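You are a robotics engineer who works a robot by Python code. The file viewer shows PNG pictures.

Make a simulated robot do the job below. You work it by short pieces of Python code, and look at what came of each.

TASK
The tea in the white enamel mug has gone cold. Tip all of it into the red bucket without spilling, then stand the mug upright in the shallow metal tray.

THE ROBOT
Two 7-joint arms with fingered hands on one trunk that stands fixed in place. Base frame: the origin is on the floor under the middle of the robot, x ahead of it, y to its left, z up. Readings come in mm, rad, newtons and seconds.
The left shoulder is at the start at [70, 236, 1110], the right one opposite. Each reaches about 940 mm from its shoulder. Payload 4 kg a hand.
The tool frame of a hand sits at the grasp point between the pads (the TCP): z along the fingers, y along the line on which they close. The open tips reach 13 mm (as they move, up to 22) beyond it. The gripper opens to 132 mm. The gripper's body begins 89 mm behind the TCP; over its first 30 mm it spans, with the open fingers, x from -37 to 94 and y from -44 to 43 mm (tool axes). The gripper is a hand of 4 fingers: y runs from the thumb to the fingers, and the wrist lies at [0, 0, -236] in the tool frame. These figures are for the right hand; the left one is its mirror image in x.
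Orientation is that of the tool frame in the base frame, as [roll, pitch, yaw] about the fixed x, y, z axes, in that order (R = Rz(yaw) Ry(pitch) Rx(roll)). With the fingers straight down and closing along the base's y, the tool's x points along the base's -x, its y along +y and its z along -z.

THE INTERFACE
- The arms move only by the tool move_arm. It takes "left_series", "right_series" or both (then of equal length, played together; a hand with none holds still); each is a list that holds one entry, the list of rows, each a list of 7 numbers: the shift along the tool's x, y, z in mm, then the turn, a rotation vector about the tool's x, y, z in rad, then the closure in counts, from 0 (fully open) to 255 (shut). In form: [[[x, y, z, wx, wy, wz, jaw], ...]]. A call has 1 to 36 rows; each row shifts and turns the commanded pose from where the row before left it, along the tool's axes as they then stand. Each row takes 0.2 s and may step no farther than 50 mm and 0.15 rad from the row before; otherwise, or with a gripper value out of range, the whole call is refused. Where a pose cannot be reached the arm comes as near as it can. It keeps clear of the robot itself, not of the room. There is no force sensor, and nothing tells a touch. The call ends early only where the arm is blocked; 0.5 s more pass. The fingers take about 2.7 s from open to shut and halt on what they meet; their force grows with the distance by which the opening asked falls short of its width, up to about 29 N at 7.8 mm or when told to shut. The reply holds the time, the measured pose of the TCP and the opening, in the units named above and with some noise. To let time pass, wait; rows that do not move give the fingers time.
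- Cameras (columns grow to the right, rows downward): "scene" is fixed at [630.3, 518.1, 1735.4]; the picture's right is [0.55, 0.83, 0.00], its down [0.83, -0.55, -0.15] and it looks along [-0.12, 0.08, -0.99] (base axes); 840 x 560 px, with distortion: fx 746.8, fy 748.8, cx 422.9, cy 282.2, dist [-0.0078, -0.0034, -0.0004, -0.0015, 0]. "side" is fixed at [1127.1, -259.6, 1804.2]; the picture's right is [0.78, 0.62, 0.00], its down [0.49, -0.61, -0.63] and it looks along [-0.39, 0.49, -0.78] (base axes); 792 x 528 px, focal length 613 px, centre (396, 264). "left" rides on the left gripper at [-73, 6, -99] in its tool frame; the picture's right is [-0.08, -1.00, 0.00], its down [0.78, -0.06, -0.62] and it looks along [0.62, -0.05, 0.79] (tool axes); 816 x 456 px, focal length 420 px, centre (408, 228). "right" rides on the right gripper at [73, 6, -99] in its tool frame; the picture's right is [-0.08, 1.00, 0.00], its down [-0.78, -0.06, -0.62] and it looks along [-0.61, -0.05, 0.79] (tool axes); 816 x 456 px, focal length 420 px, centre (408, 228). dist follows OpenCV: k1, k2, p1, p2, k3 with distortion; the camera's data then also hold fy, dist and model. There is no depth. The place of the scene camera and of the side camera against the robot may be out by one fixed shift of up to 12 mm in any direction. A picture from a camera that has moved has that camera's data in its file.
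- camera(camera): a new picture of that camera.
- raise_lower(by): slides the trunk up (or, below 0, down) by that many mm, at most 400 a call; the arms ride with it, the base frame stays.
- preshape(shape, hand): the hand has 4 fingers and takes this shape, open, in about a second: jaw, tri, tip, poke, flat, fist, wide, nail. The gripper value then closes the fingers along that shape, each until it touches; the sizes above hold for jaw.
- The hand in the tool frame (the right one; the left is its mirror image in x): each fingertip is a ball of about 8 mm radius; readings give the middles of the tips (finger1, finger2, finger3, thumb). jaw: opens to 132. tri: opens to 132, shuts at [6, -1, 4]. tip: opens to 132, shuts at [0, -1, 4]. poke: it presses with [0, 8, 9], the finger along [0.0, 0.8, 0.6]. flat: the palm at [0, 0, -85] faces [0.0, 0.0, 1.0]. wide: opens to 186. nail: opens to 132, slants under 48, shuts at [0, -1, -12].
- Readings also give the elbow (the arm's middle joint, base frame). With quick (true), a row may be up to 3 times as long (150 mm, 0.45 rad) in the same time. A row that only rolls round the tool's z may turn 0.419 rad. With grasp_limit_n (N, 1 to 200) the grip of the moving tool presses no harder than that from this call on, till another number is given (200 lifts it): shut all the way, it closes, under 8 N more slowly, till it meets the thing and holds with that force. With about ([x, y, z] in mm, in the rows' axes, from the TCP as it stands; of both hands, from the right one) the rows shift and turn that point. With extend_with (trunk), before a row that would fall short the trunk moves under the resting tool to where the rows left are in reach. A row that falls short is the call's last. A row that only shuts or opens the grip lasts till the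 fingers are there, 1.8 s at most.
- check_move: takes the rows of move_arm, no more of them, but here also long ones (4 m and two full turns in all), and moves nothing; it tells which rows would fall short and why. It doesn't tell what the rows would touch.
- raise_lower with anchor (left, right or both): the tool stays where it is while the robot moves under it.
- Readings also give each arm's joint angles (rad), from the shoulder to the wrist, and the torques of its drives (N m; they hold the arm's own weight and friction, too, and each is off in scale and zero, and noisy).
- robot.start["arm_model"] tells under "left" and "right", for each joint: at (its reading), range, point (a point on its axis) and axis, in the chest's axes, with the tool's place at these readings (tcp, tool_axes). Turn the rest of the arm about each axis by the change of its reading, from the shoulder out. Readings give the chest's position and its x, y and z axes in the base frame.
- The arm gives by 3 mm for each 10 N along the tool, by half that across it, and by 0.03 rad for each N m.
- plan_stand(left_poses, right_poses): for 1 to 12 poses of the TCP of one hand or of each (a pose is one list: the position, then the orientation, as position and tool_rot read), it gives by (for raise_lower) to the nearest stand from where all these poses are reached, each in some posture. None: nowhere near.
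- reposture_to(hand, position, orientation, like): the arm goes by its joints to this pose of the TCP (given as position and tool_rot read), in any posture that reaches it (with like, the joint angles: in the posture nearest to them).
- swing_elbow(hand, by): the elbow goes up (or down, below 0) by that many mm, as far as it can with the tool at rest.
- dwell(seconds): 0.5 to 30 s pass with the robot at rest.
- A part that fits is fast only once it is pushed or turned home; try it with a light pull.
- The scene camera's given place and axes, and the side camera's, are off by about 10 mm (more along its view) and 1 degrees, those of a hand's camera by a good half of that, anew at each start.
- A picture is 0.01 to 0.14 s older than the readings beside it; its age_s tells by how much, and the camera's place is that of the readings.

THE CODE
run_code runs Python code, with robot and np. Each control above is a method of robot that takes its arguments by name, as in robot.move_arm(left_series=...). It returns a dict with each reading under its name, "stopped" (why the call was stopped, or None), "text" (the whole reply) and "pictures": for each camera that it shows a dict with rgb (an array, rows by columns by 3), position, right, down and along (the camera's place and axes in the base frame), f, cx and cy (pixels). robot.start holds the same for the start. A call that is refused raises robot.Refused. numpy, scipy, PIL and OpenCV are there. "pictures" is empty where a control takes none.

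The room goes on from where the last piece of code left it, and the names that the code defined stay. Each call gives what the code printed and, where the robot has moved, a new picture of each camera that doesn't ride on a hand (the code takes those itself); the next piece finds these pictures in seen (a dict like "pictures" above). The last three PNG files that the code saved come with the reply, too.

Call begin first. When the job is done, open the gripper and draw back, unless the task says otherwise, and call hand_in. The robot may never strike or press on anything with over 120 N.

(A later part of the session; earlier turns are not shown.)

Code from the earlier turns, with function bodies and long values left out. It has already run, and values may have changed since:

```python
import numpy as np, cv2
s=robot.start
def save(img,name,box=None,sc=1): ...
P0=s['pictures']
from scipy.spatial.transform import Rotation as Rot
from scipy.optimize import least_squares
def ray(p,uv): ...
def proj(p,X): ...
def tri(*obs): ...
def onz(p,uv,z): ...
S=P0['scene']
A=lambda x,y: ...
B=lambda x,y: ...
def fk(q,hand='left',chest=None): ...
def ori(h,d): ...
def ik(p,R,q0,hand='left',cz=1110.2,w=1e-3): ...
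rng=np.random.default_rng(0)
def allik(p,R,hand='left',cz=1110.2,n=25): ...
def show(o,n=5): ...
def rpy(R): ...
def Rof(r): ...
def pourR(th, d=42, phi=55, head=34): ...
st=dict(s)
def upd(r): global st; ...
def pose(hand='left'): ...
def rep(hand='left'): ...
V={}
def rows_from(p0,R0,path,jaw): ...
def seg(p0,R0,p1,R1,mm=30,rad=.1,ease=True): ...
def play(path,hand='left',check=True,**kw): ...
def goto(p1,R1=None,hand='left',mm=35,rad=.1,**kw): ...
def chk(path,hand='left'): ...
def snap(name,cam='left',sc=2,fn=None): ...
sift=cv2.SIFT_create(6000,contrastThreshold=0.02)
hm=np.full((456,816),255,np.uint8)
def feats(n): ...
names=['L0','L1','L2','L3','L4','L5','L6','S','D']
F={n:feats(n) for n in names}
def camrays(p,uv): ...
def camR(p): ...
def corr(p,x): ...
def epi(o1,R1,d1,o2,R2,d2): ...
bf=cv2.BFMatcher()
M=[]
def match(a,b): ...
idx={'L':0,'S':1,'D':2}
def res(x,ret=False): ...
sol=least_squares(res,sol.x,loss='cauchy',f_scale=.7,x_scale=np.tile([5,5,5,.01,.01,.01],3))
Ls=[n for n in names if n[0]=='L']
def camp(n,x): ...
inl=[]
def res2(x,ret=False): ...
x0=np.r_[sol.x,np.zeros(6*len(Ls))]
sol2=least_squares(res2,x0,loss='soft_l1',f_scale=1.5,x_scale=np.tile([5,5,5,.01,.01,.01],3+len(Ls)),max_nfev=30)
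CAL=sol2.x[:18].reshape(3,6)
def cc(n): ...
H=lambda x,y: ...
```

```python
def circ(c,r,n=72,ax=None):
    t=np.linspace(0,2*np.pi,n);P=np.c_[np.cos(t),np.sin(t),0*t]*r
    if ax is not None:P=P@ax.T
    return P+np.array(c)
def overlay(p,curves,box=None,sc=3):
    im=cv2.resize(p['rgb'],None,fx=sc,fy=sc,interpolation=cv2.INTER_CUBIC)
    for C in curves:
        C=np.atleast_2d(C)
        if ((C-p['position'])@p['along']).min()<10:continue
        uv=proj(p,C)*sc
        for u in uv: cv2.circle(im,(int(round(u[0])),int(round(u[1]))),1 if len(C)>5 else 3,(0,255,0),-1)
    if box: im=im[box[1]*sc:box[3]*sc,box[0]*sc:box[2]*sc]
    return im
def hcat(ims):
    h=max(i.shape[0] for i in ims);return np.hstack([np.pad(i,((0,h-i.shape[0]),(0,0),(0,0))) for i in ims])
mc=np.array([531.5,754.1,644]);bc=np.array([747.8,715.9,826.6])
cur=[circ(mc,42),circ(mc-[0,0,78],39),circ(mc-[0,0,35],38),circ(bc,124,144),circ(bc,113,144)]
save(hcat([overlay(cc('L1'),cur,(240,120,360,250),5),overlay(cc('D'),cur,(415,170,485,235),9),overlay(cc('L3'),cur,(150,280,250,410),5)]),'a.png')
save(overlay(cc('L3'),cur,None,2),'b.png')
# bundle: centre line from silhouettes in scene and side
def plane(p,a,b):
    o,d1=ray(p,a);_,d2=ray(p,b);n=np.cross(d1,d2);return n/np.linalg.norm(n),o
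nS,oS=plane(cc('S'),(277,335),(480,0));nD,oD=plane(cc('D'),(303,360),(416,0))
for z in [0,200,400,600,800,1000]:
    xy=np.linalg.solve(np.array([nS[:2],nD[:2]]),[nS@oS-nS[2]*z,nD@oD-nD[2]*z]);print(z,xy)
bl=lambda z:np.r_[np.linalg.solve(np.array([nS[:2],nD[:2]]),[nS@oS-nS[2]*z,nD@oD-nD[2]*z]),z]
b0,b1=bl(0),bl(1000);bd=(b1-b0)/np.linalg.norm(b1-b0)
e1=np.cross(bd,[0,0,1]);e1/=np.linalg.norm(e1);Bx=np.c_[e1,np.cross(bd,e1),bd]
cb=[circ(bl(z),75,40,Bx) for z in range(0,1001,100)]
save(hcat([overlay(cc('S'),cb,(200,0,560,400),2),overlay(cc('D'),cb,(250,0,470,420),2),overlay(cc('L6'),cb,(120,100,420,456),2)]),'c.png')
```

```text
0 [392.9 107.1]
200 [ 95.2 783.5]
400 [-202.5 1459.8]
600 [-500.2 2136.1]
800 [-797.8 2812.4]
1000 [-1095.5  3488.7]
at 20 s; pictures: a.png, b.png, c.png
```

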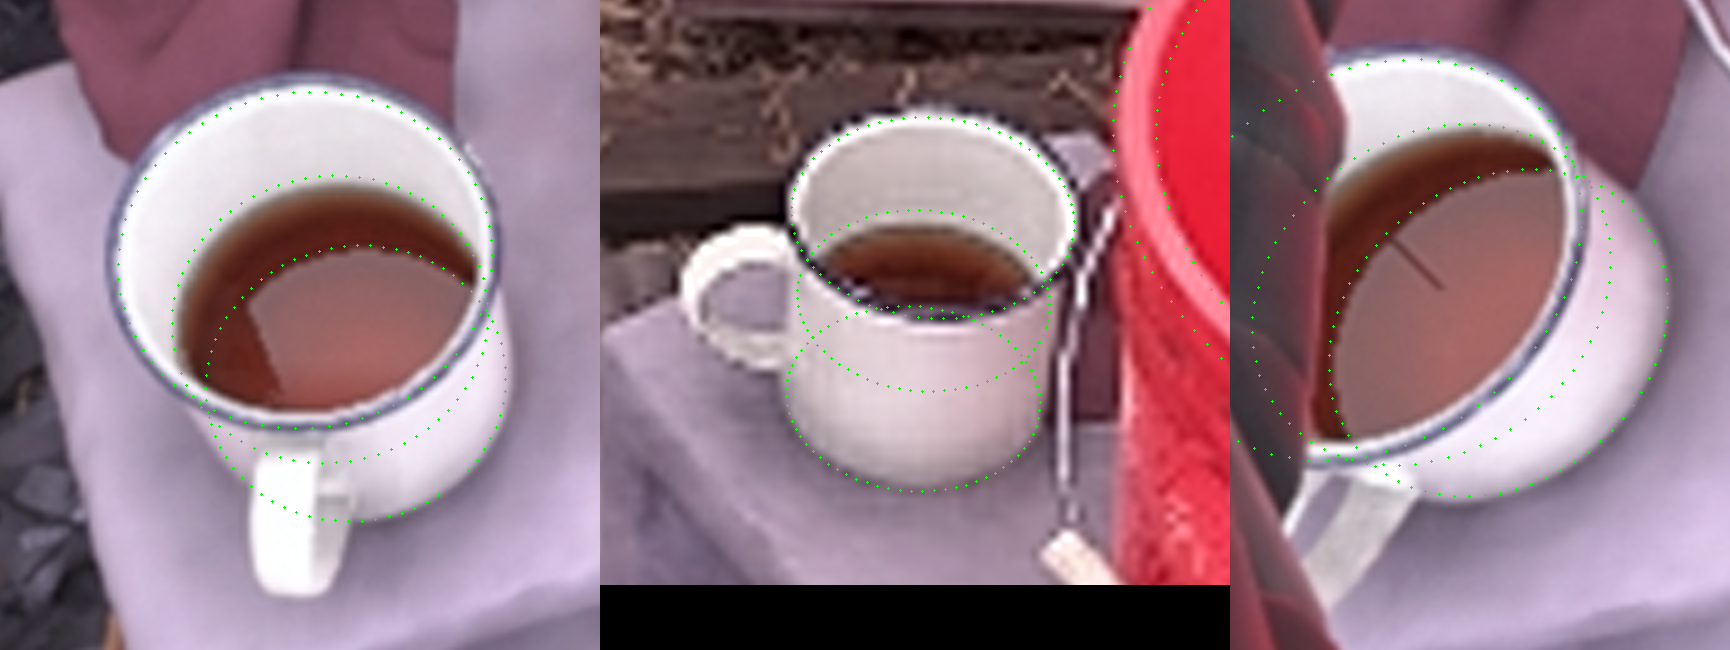

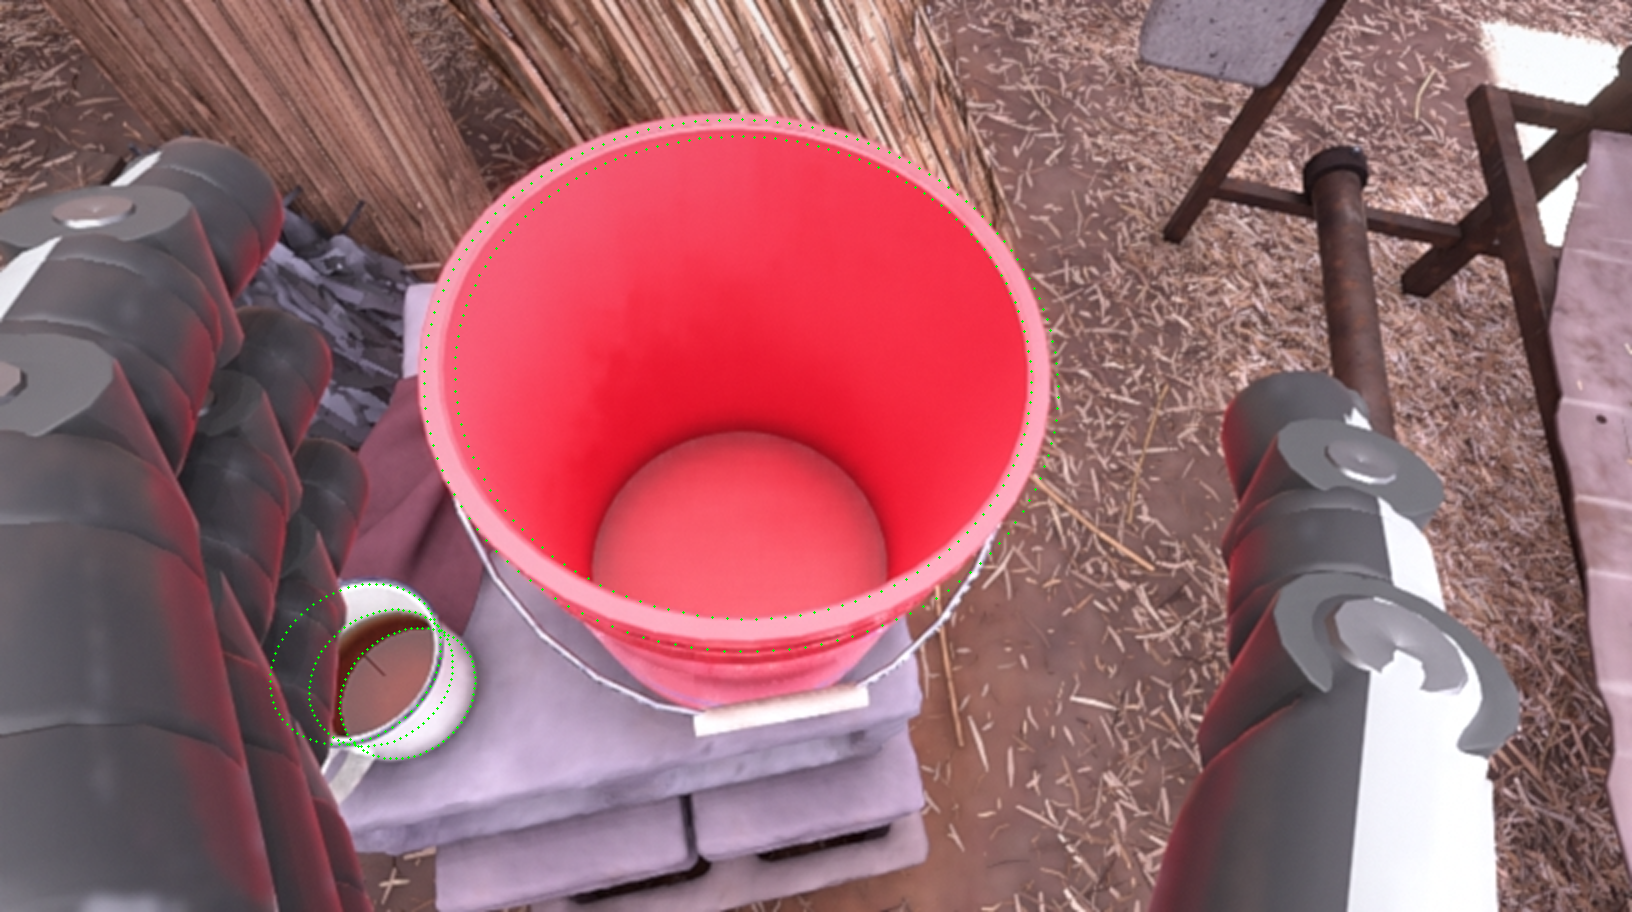

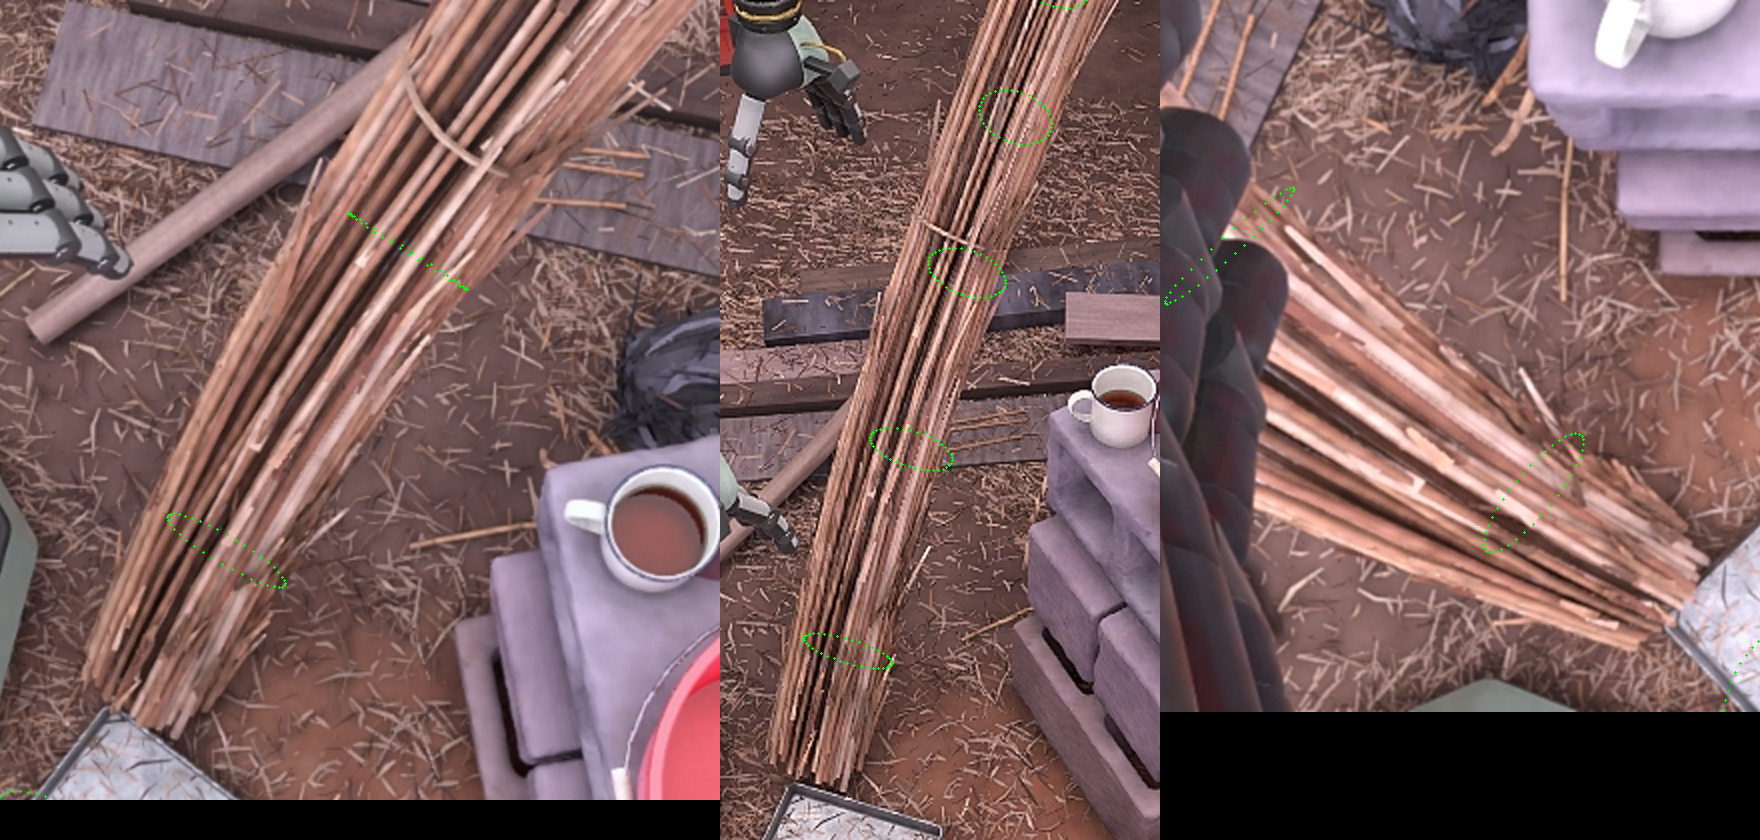

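```python
pts3=np.vstack([X[abs(e)<.5] for X,e in [(epi(*camp(a,sol2.x),da,*camp(b,sol2.x),db)[1],420*epi(*camp(a,sol2.x),da,*camp(b,sol2.x),db)[0]) for a,b,da,db in M]])
k=(pts3[:,2]>50)&(pts3[:,0]>100)&(pts3[:,0]<430)&(pts3[:,1]>230)
Q=pts3[k];Q=Q[np.argsort(Q[:,2])];print(len(Q));print(Q[::max(1,len(Q)//40)])
b0=np.array([335,320,30.]);b1=np.array([215,805,705.]);bd=(b1-b0)/np.linalg.norm(b1-b0)
e1=np.cross(bd,[0,0,1]);e1/=np.linalg.norm(e1);Bx=np.c_[e1,np.cross(bd,e1),bd]
cb=[circ(b0+bd*t,80,40,Bx) for t in range(0,1201,100)]
save(hcat([overlay(cc('S'),cb,(200,0,560,400),2),overlay(cc('D'),cb,(250,0,470,420),2),overlay(cc('L6'),cb,(120,100,420,456),2)]),'c.png')
save(np.vstack([overlay(cc('L0'),cb,(0,0,816,230),2),overlay(cc('L5'),cb,(0,226,816,456),2)]),'b.png')
print('base corner green',tri((cc('L5'),H(1040,768)),(cc('L6'),H(560,880)),(cc('S'),(219,270)),(cc('D'),(246.5,408))))
print('base screw',tri((cc('L0'),H(1019,163)),(cc('S'),(117,201))))
print('base screws',tri((cc('L0'),H(1150,67)),(cc('S'),(153,265))))
print('base dark edge',tri((cc('L5'),H(1075,797)),(cc('S'),(205,262))))
save(S['rgb'],'a.png',(0,140,260,440),3)
```

```text
171
[[ 365.   286.3   50.9]
 [ 365.6  286.5   52.6]
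 [ 365.7  286.9   54.2]
 [ 382.2 1173.2   64.9]
 [ 353.2  864.2   69.9]
 [ 274.   246.6   78. ]
 [ 305.9  888.6   88. ]
 [ 308.   976.9   97.7]
 [ 308.3  995.   100.1]
 [ 365.2 1024.8  101.8]
 [ 358.5  970.6  105.9]
 [ 354.3  996.5  109.9]
 [ 315.   964.3  112.2]
 [ 318.2  972.3  114.5]
 [ 369.2  954.2  116.5]
 [ 322.7  783.   118.9]
 [ 365.9 1001.   121.5]
 [ 407.3 1125.4  123.5]
 [ 407.5 1124.3  125.1]
 [ 398.8 1077.   127.1]
 [ 409.3 1001.6  129.9]
 [ 415.8 1112.1  132.2]
 [ 375.6 1059.8  133.4]
 [ 416.2 1111.5  134.2]
 [ 426.5 1064.1  141.6]
 [ 417.6 1041.4  154.3]
 [ 400.6 1059.8  159.5]
 [ 427.4 1072.5  162.1]
 [ 393.1  291.9  173.4]
 [ 303.3  336.9  189.4]
 [ 287.2  363.9  209.8]
 [ 411.6  969.2  237.1]
 [ 317.6  440.9  253. ]
 [ 419.4 1042.8  279. ]
 [ 288.3  459.6  319.9]
 [ 319.4  505.1  330.9]
 [ 299.2  520.8  370.3]
 [ 253.5  535.2  431.2]
 [ 274.6  572.2  468.1]
 [ 284.4  629.1  504.9]
 [ 281.1  637.2  525. ]
 [ 231.7  677.6  626.1]
 [ 249.3  775.6  746.5]]
base corner green (array([126.1, 169.9, -98.9]), [144.6, 93.3, 99.9, 57.2])
base screw (array([ 334.4,  398.3, 1084.5]), [23.8, 23.8])
base screws (array([313.7, 327. , 874.8]), [0.8, 0.8])
base dark edge (array([ 476.5,  402.8, 1014.1]), [81.4, 81.4])
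at 20 s; pictures: c.png, b.png, a.png
```

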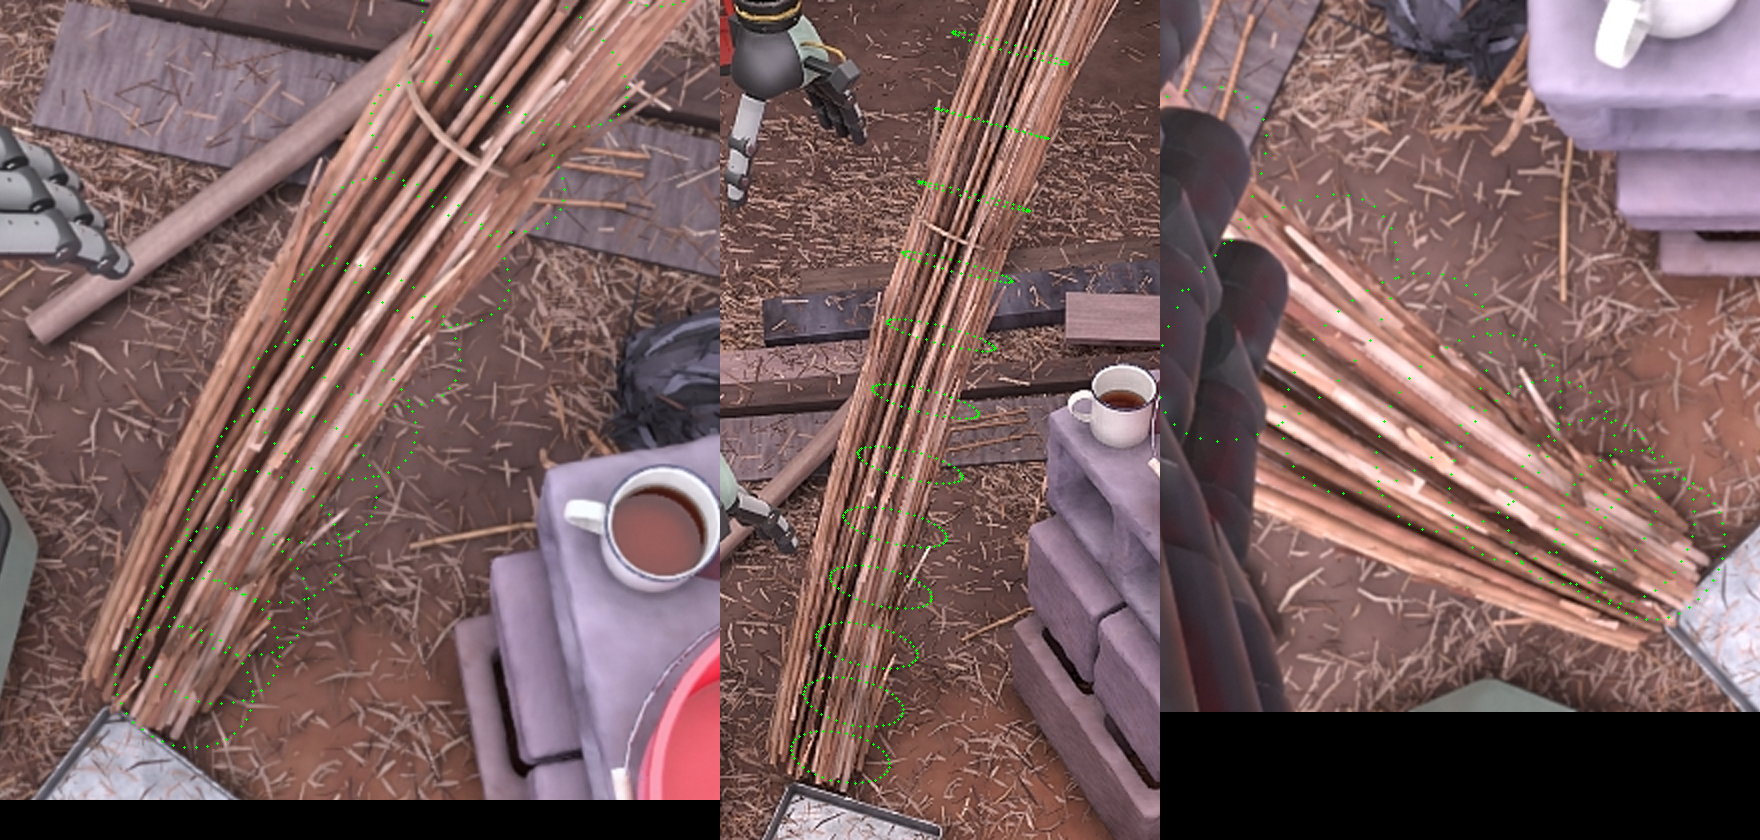

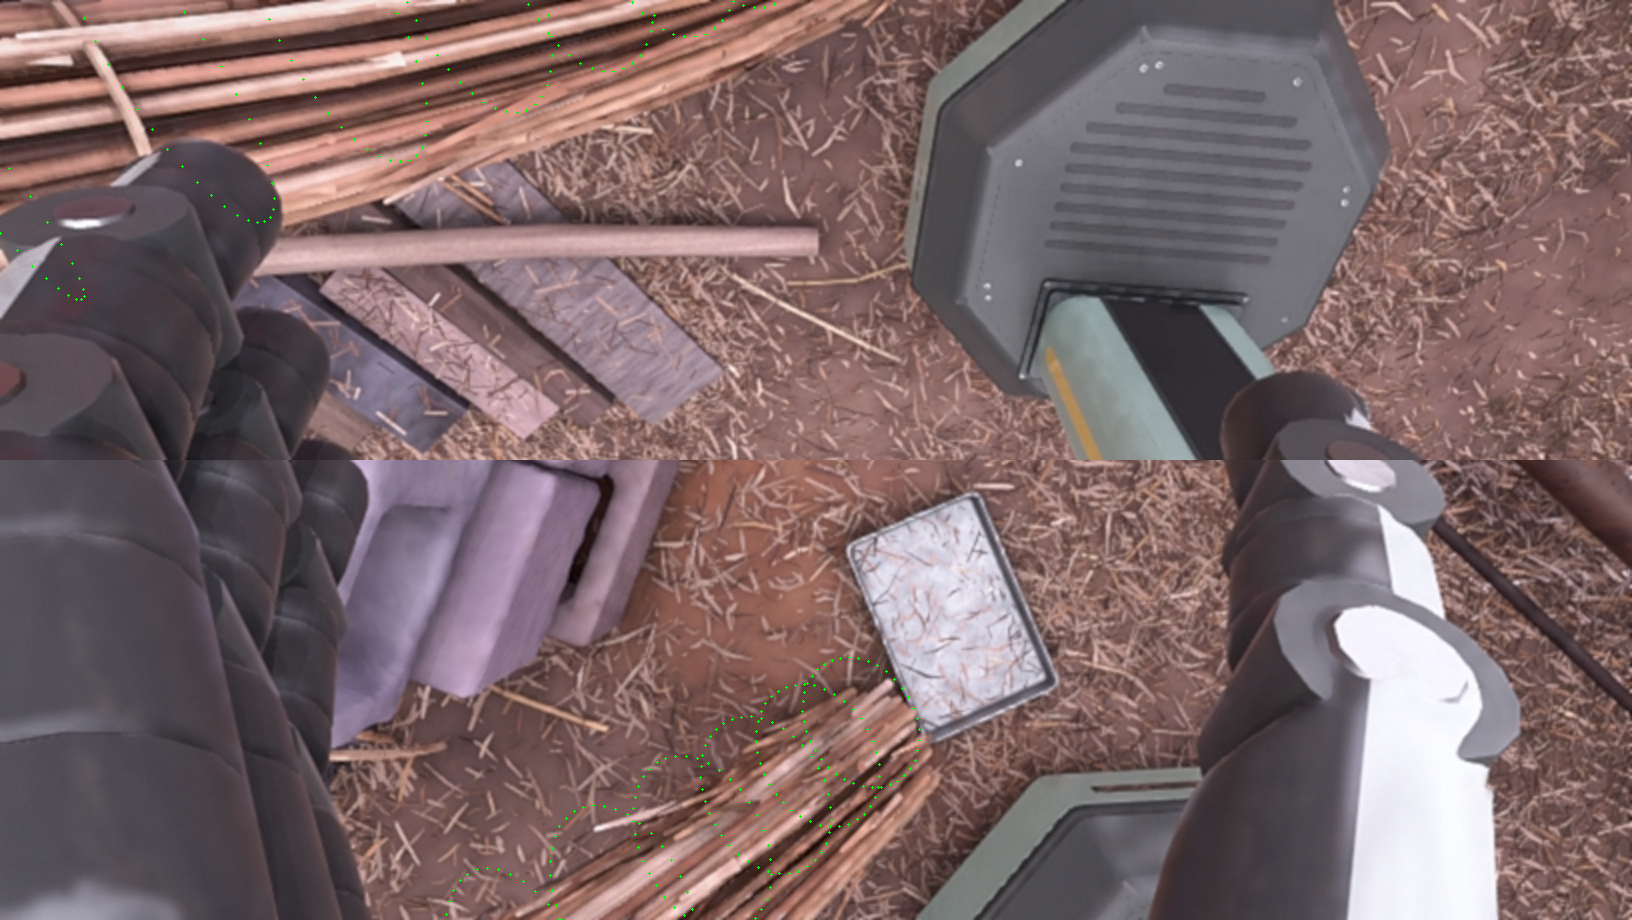

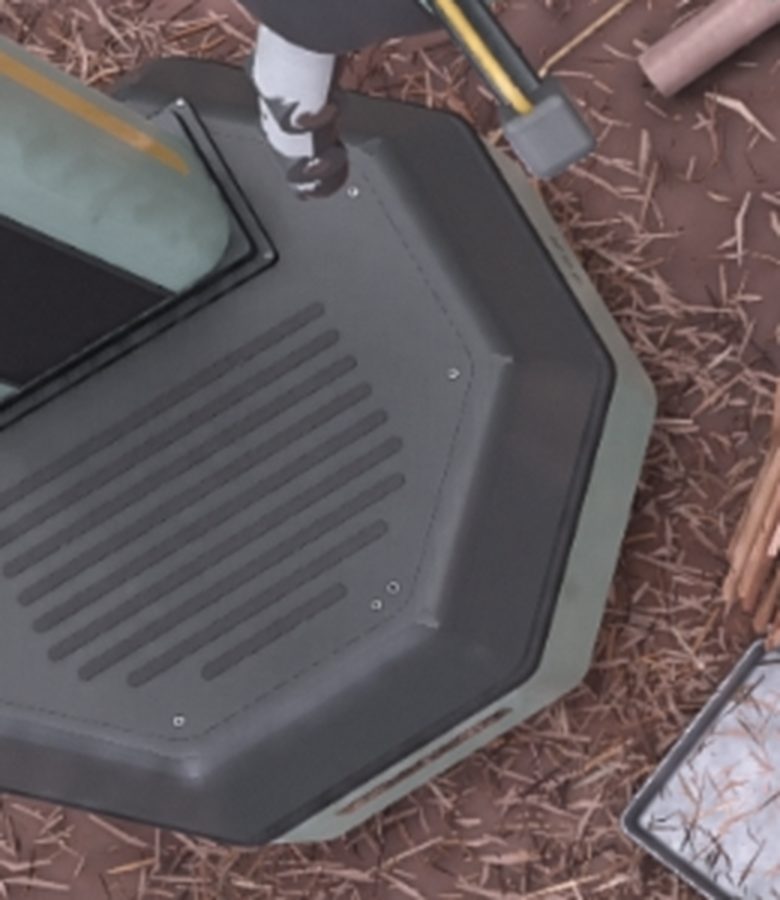

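```python
C3=lambda x,y:(x/3,140+y/3)
print('screw',tri((cc('L0'),H(1019,163)),(cc('S'),C3(454,373))))
print('screws',tri((cc('L0'),H(1150,67)),(cc('S'),C3(385,596))))
print('dark corner',tri((cc('L5'),H(1075,797)),(cc('S'),C3(537,668))))
print('green corner',tri((cc('L5'),H(1040,768)),(cc('L6'),H(560,880)),(cc('S'),C3(583,682))))
BA=np.array([[315,305,30],[280,420,215],[245,560,415],[205,790,705],[150,1050,1050.]])
def dseg(P,a,b):
    t=np.clip((P-a)@(b-a)/((b-a)@(b-a)),0,1);return np.linalg.norm(P-a-t[:,None]*(b-a),axis=1)
def dbundle(P): return np.min([dseg(P,BA[i],BA[i+1]) for i in range(4)],0)-85
def dbase(P):
    r=np.max([P[:,0]*np.cos(a)+P[:,1]*np.sin(a) for a in np.arange(8)*np.pi/4],0)
    return np.maximum.reduce([r-260,P[:,2]-200,((r-260)+(P[:,2]-140))*.707])
def body(q,cz):
    T,R,pts,_=fk(q,'left',[2.4,2.9,cz]);P=[];r=[]
    for a,b,rad in [(pts[1],pts[3],58),(pts[3],pts[4],50),(pts[4],pts[5],55),(pts[5],T-R[:,2]*100,48)]:
        for t in np.linspace(0,1,6):P.append(a+(b-a)*t);r.append(rad)
    for v,rad in [([-73,6,-99],25),([0,60,0],35),([0,-60,0],20),([0,0,0],55)]:P.append(T+R@v);r.append(rad)
    return np.array(P),np.array(r)
def clear(q,cz):
    P,r=body(q,cz);return (dbundle(P)-r).min(),(dbase(P)-r).min()
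cb=[]
for i in range(4):
    d=BA[i+1]-BA[i];d/=np.linalg.norm(d);e1=np.cross(d,[0,0,1]);e1/=np.linalg.norm(e1)
    cb+=[circ(BA[i]+(BA[i+1]-BA[i])*t,85,40,np.c_[e1,np.cross(d,e1),d]) for t in (0,.5)]
save(hcat([overlay(cc('S'),cb,(200,0,560,400),2),overlay(cc('D'),cb,(250,0,470,420),2),overlay(cc('L6'),cb,(120,100,420,456),2)]),'c.png')
for cz in [600,720]:
  for h in [-15,10,30]:
    for d in [40,50]:
        o=allik(np.array([490,210,52.]),ori(h,d),cz=cz,n=14)
        o=[(q,el,m,clear(q,cz)) for q,el,m in o if q[6]>0 and q[5]<0]
        print(cz,h,d)
        for q,el,m,c in o[:3]:print('    ',[round(float(x),2) for x in q],el,round(m,2),np.array(c))
```

```text
screw (array([ 83.2, 186.6, 254.4]), [0.2, 0.2])
screws (array([187.5,  71.5, 245.1]), [0.4, 0.4])
dark corner (array([268.2, 110.3, 166.2]), [3.8, 3.8])
green corner (array([345.6, 292.1, 495.5]), [74.1, 142.7, 76.5])
600 -15 40
     [-0.33, -0.3, 0.4, 1.86, -0.58, -0.68, 1.34] [ -9.7 147.2 273.1] 0.11 [-9.3 -3.5]
     [-0.29, -0.38, 0.49, 1.85, -0.63, -0.7, 1.26] [  3.  122.2 278.1] 0.02 [-8.2 -1.1]
600 -15 50
     [-0.26, -0.34, 0.39, 1.9, -0.47, -0.95, 1.25] [ 12.8 131.2 273.2] 0.06 [13.2  5.5]
     [-0.26, -0.35, 0.4, 1.9, -0.48, -0.95, 1.24] [ 14.2 127.7 274.1] 0.05 [13.7  6. ]
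     [0.81, 0.99, -1.8, 1.91, 0.11, -0.74, 2.98] [220.8 510.6 447.7] 0.03 [-79.  121.6]
600 10 40
     [-0.16, 0.47, -0.76, 1.84, 0.75, -0.75, 1.94] [ 41.1 374.7 282. ] 0.68 [37.5 14.3]
     [-0.32, 0.22, -0.45, 1.85, 0.58, -0.65, 1.7] [-10.9 297.9 267.2] 0.62 [37.5  9.8]
     [-0.41, -0.36, 0.06, 1.87, 0.19, -0.52, 1.22] [-31.6 117.4 288.9] 0.05 [37.5 -2.9]
600 10 50
     [-0.22, 0.32, -0.52, 1.89, 0.55, -0.95, 1.82] [ 25.  333.1 268.8] 0.63 [49.7 42.8]
     [-0.29, 0.13, -0.35, 1.89, 0.52, -0.89, 1.6] [  1.2 272.8 260.8] 0.54 [49.7 12.4]
     [-0.34, -0.25, -0.05, 1.9, 0.41, -0.8, 1.21] [-10.6 149.  272.8] 0.15 [49.7  3.8]
600 30 40
     [0.85, 0.52, -2.14, 1.69, 1.14, -1.54, 2.9] [295.5 385.9 381.4] 0.1 [-15.6  27.9]
     [-0.32, -0.38, -0.14, 1.75, 0.72, -0.37, 1.27] [ -1.  104.4 285.8] 0.02 [32.8 -7.7]
     [-0.32, -0.38, -0.14, 1.75, 0.72, -0.37, 1.27] [ -1.  104.  285.9] 0.02 [32.8 -7.6]
600 30 50
     [0.06, 0.33, -0.92, 1.72, 1.26, -1.1, 1.8] [110.5 325.3 266.2] 0.21 [32.8 17. ]
     [-0.22, -0.24, -0.26, 1.77, 0.95, -0.69, 1.26] [ 26.8 146.3 266.6] 0.16 [32.8  5.9]
     [-0.24, -0.37, -0.14, 1.78, 0.86, -0.62, 1.16] [ 24.7 106.3 280.3] 0.03 [32.8 15.1]
720 -15 40
     [-0.28, 0.03, 0.08, 1.43, -0.3, -0.28, 1.48] [  3.5 250.2 378.7] 0.43 [-6.5 78. ]
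     [-0.23, -0.21, 0.4, 1.41, -0.48, -0.37, 1.19] [ 20.  177.3 380.7] 0.19 [-5.8 64.4]
     [0.72, 0.68, -2.14, 1.38, 0.66, -0.54, 2.98] [245.8 434.  494. ] 0.02 [-31.2  92.3]
720 -15 50
     [-0.09, 0.54, -0.62, 1.5, -0.02, -0.48, 2.17] [ 69.3 398.9 412.4] 0.84 [  0.8 121.6]
     [0.43, 0.78, -1.5, 1.49, 0.22, -0.52, 2.75] [184.3 458.1 477.5] 0.26 [ -8.9 121.6]
     [-0.2, -0.25, 0.38, 1.48, -0.37, -0.63, 1.15] [ 31.5 163.5 381.9] 0.16 [20.4 77.5]
720 10 40
     [0.12, 0.5, -1.21, 1.37, 0.74, -0.64, 2.47] [120.  379.3 406.8] 0.53 [37.5 40.3]
     [0.54, 0.57, -1.88, 1.36, 0.75, -0.91, 2.98] [219.9 398.1 451. ] 0.03 [14.  51.4]
     [0.54, 0.57, -1.89, 1.36, 0.75, -0.91, 2.98] [221.  398.  451.6] 0.02 [14.1 51.4]
720 10 50
     [-0.07, 0.39, -0.73, 1.47, 0.44, -0.7, 2.21] [ 69.7 348.5 390.7] 0.79 [49.7 74.7]
     [-0.25, -0.14, -0.04, 1.49, 0.26, -0.52, 1.48] [ 14.1 186.8 380.1] 0.26 [49.7 58.3]
     [-0.25, -0.28, 0.12, 1.49, 0.2, -0.49, 1.31] [ 19.2 144.2 388.2] 0.12 [49.7 60.5]
720 30 40
720 30 50
     [-0.16, -0.21, -0.17, 1.37, 0.67, -0.47, 1.61] [ 46.5 160.  381.3] 0.19 [32.8 48.4]
at 20 s; pictures: c.png
```

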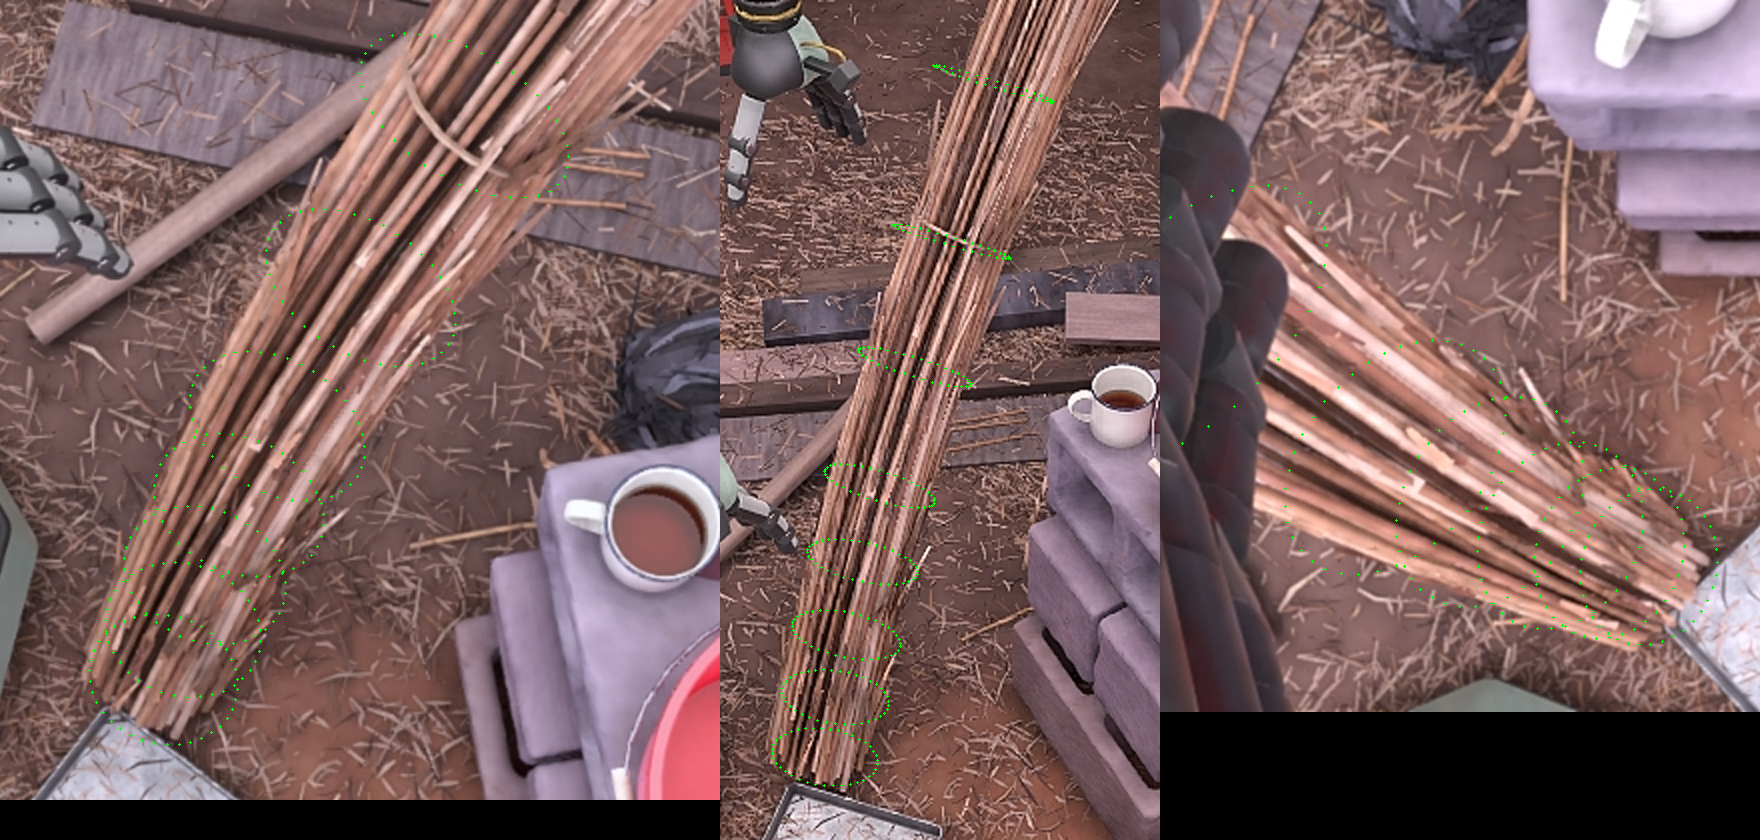

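```python
def dbase(P):
    r=np.max([P[:,0]*np.cos(a)+P[:,1]*np.sin(a) for a in np.arange(8)*np.pi/4],0)
    return np.maximum.reduce([r-275,P[:,2]-252,(r-270)*.83+(P[:,2]-170)*.56])
for cz in [740,790,830]:
  for h in [0,12]:
    for d in [45,50]:
        o=allik(np.array([500,195,52.]),ori(h,d),cz=cz,n=20)
        o=[(q,el,m,clear(q,cz)) for q,el,m in o if q[6]>0]
        print(cz,h,d)
        for q,el,m,c in o[:3]:print('    ',[round(float(x),2) for x in q],el,round(m,2),np.array(c))
bc=np.array([747,718,825.])
for d in [46]:
  for cz in [1110]:
    q=np.array([0.18,0.42,0.59,1.23,-0.08,-0.85,1.91])
    for th in range(0,136,15):
        R,lip=pourR(th,d,55,35)
        p=np.r_[bc[:2]-[25,17],930-min(th,90)*.65]-R@lip
        q,e,er,pts=ik(p,R,q,cz=cz)
        print(cz,th,p,[round(float(x),2) for x in q],round(e,1),round(er,3),pts[3],pts[5])
```

```text
740 0 45
     [-0.08, 0.36, -0.68, 1.36, 0.35, -0.45, 2.12] [ 67.1 339.2 407.7] 0.76 [49.2 43.5]
     [-0.18, 0.19, -0.4, 1.37, 0.24, -0.4, 1.86] [ 37.3 290.  397.8] 0.59 [49.2 38.3]
     [0.32, 0.59, -1.43, 1.34, 0.49, -0.64, 2.71] [169.3 403.8 451.7] 0.29 [27.8 58.2]
740 0 50
     [-0.05, 0.38, -0.69, 1.39, 0.27, -0.57, 2.17] [ 77.8 348.2 410.7] 0.78 [55.1 64.1]
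     [-0.12, 0.28, -0.51, 1.39, 0.23, -0.54, 2.0] [ 56.1 316.6 401.8] 0.68 [57.6 58.3]
     [-0.19, -0.29, 0.23, 1.4, -0.01, -0.48, 1.2] [ 36.5 144.2 406.1] 0.11 [57.6 19.3]
740 12 45
     [-0.04, 0.28, -0.76, 1.3, 0.57, -0.55, 2.17] [ 78.5 312.3 400.6] 0.68 [60.8 13.9]
     [-0.05, 0.28, -0.75, 1.3, 0.57, -0.55, 2.16] [ 77.5 311.1 400.3] 0.68 [60.8 13.8]
     [0.11, 0.41, -1.08, 1.3, 0.61, -0.67, 2.45] [121.2 351.4 415.8] 0.55 [60.8 23.5]
740 12 50
     [-0.02, 0.31, -0.76, 1.35, 0.48, -0.67, 2.22] [ 86.5 322.7 403.4] 0.71 [61.3 35.8]
     [0.01, 0.35, -0.83, 1.35, 0.49, -0.69, 2.29] [ 96.3 334.1 407.2] 0.71 [61.3 38.6]
     [-0.12, 0.16, -0.5, 1.35, 0.45, -0.58, 1.96] [ 57.4 276.2 394.6] 0.56 [61.3 28.8]
790 0 45
     [-0.09, 0.15, -0.43, 1.11, 0.24, -0.24, 1.91] [ 66.5 276.3 444.4] 0.55 [49.2 45.9]
     [-0.13, 0.03, -0.2, 1.12, 0.14, -0.21, 1.68] [ 54.9 239.6 442.4] 0.43 [49.2 44.6]
     [-0.13, -0.2, 0.19, 1.12, -0.04, -0.19, 1.31] [ 55.5 175.3 447.7] 0.21 [49.2 35.3]
790 0 50
     [0.01, 0.3, -0.71, 1.15, 0.26, -0.42, 2.19] [ 96.5 321.6 453.8] 0.71 [57.6 68.4]
     [-0.01, 0.29, -0.68, 1.15, 0.26, -0.42, 2.16] [ 92.7 316.9 452.4] 0.69 [57.6 67.5]
     [-0.05, 0.21, -0.52, 1.15, 0.22, -0.39, 2.01] [ 78.7 295.3 447.3] 0.62 [57.6 64.2]
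790 12 45
     [0.21, 0.35, -1.26, 1.03, 0.58, -0.6, 2.68] [151.5 327.9 464.5] 0.32 [60.8 34.3]
     [-0.12, -0.19, 0.01, 1.08, 0.26, -0.16, 1.52] [ 61.5 172.9 448. ] 0.22 [60.8 21.4]
790 12 50
     [-0.01, 0.18, -0.64, 1.1, 0.44, -0.48, 2.16] [ 93.2 280.2 445.7] 0.58 [61.3 39.3]
     [0.25, 0.39, -1.25, 1.1, 0.44, -0.68, 2.75] [160.9 343.  471.7] 0.25 [61.3 58.3]
     [-0.07, -0.37, 0.35, 1.13, 0.14, -0.24, 1.19] [ 77.7 120.3 462. ] 0.03 [61.3 35.7]
830 0 45
     [0.11, 0.24, -0.9, 0.82, 0.39, -0.2, 2.36] [128.8 295.5 492.3] 0.64 [49.2 54.3]
     [-0.03, 0.01, -0.22, 0.86, 0.15, -0.06, 1.72] [ 91.9 234.  482.8] 0.41 [49.2 53.3]
     [-0.03, -0.04, -0.1, 0.86, 0.1, -0.05, 1.61] [ 89.8 221.2 483. ] 0.37 [49.2 53.6]
830 0 50
     [0.07, 0.21, -0.69, 0.9, 0.26, -0.27, 2.18] [117.  289.9 489.6] 0.61 [57.6 71.9]
     [0.06, 0.2, -0.67, 0.9, 0.25, -0.27, 2.16] [115.4 287.7 489. ] 0.6 [57.6 71.6]
     [-0.02, 0.05, -0.28, 0.91, 0.15, -0.21, 1.78] [ 94.8 244.3 483.1] 0.45 [57.6 68. ]
830 12 45
     [0.06, 0.05, -0.58, 0.76, 0.47, -0.17, 2.15] [117.  236.4 485.4] 0.45 [60.8 25.8]
     [0.01, -0.26, 0.28, 0.82, 0.13, 0.03, 1.34] [104.1 155.3 493.4] 0.14 [60.8 34.5]
     [0.04, -0.32, 0.46, 0.83, 0.04, 0.04, 1.17] [110.2 139.4 498.3] 0.08 [60.8 35.4]
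830 12 50
     [0.13, 0.18, -0.85, 0.84, 0.43, -0.4, 2.42] [134.3 274.2 490.3] 0.58 [61.3 49.2]
     [0.04, 0.06, -0.51, 0.84, 0.39, -0.29, 2.09] [113.1 241.2 484.9] 0.46 [61.3 44.6]
     [0.02, 0.01, -0.38, 0.85, 0.37, -0.25, 1.96] [107.4 227.  484.3] 0.41 [61.3 44.3]
1110 0 [681.6 715.7 895. ] [0.74, 0.55, 0.5, 1.2, -0.35, -1.31, 1.84] 0.0 0.0 [285.1 430.5 917.4] [ 547.2  621.5 1065. ]
1110 15 [680.9 730.6 897.6] [0.89, 0.65, 0.42, 0.98, -0.53, -1.35, 1.63] 0.0 0.0 [296.8 456.2 963.8] [ 564.3  648.8 1086.1]
1110 30 [691.8 746.6 901.7] [1.06, 0.75, 0.23, 0.71, -0.64, -1.24, 1.32] 0.0 0.0 [ 302.2  478.2 1016.3] [ 581.6  669.4 1096. ]
1110 45 [709.3 754.7 906.4] [1.15, 0.8, 0.03, 0.58, -0.68, -1.07, 1.0] 0.0 0.0 [ 302.9  486.1 1042. ] [ 590.8  671.5 1093.1]
1110 60 [723.5 752.8 910.7] [1.05, 0.85, -0.09, 0.72, -0.71, -0.91, 0.85] 0.0 0.0 [ 286.2  495.2 1023.5] [ 586.2  656.5 1077.2]
1110 75 [730.7 745.1 913.7] [0.85, 0.93, -0.19, 0.96, -0.62, -0.76, 0.79] 0.0 0.0 [249.5 511.8 995.5] [ 571.7  633.7 1048.6]
1110 90 [732.  734.5 914.5] [0.66, 1.02, -0.31, 1.17, -0.34, -0.65, 0.7] 0.0 0.0 [208.6 528.3 980.6] [ 554.5  610.2 1008.6]
1110 105 [729.6 722.4 922.1] [0.54, 1.08, -0.45, 1.27, 0.03, -0.58, 0.55] 0.0 0.0 [183.7 537.1 976.5] [539.9 589.5 968.9]
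1110 120 [725.1 709.3 926.2] [0.51, 1.07, -0.62, 1.26, 0.42, -0.49, 0.33] 0.0 0.0 [181.8 532.2 964.5] [531.5 573.7 922.7]
1110 135 [720.1 695.7 926.7] [0.54, 0.98, -0.76, 1.13, 0.75, -0.33, 0.12] 0.0 0.0 [199.3 512.1 941.5] [531.6 563.7 872.9]
at 20 s; pictures: none, as the robot has not moved
```

```python
def simclear(path,q=None,cz=None):
    q=np.array(st['left_joint angles']) if q is None else q;cz=cz or st['chest position'][2];out=[]
    for p,R in path:
        q,e,er,pts=ik(p,R,q,cz=cz);out.append((*clear(q,cz),e))
    out=np.array(out);print('sim min clear bundle/base',out[:,:2].min(0),'max err',out[:,2].max().round(1),'q',q.round(2).tolist(),'elbow',pts[3])
    return q
def goto(p1,R1=None,hand='left',mm=35,rad=.1,force=False,**kw):
    p0,R0=pose(hand)
    if R1 is None:R1=R0
    path=seg(p0,R0,p1,R1,mm,rad)
    ok=play(path,hand,**kw)
    p,R=pose(hand);print('err',p-np.array(p1),np.degrees(Rot.from_matrix(R@R1.T).as_rotvec()))
    return ok
Rg=ori(47.5,47);mb=np.array([531.5,754.1,564.])
Pg=mb+[0,0,44]-9*Rg[:,2]+1*Rg[:,1]
pre=Pg-120*Rg[:,2];print(Pg,pre)
p0,R0=pose()
path=seg(p0,R0,pre,Rg);simclear(path+seg(pre,Rg,Pg,Rg));r=chk([(pre,Rg),(Pg,Rg)]);print(r.keys())
```

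```text
[526.6 750.3 614.6] [471.3 689.9 702.3]
sim min clear bundle/base [101.2 465.7] max err 0.0 q [0.22, 0.36, 0.73, 1.2, -0.09, -0.86, 1.74] elbow [162.4 378.4 804.4]
every row is in reach
left fingertips at the last pose, as now bent (base frame): [[485.0, 815.0, 628.0], [473.0, 803.0, 612.0], [462.0, 790.0, 596.0], [584.0, 701.0, 612.0]]
dict_keys(['stopped', 'text', 'every row is in reach', 'left fingertips at the last pose, as now bent (base frame)', 'pictures'])
at 20 s; pictures: scene, side
```

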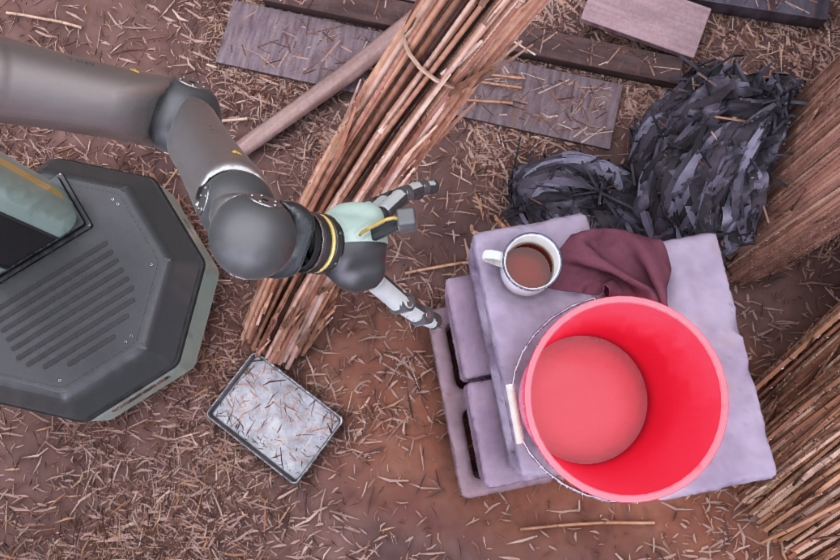

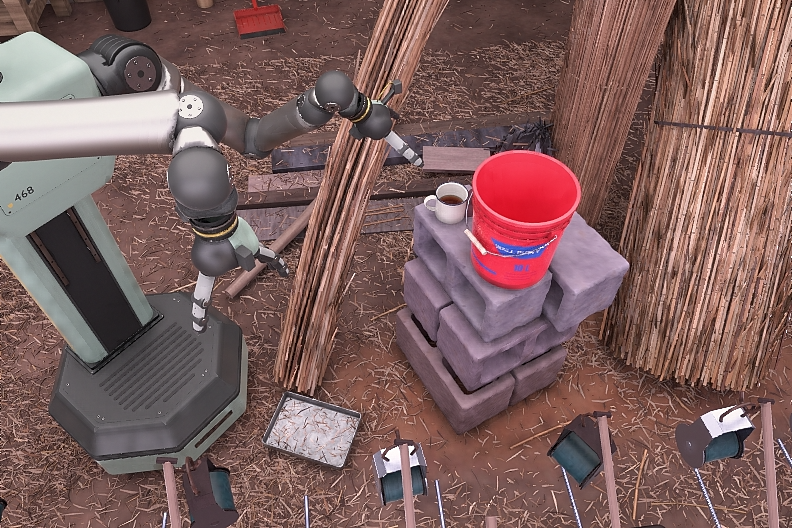

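```python
goto(pre,Rg,mm=30);rep()
p=snap('L7',sc=0)
cur=[circ(mc,45),circ(mb+[0,0,3],39)]
save(overlay(cc('L7'),cur,None,2),'a.png')
```

```text
err [-1.4 -0.2  1.7] [0.  0.1 0.2]
t 23.1 left [469.9 689.7 704. ] [3.14, 0.75, -2.311] w 131.9 
  q [0.075, 0.195, 0.834, 1.758, -0.18, -1.192, 1.777] elbow [117.5, 327.7, 777.7] chest [2.7, 2.3, 1108.2] 
  tq [9.03, 10.41, 1.03, 8.4, 0.16, 0.63, -0.01]
at 23 s; pictures: scene, side, a.png
```

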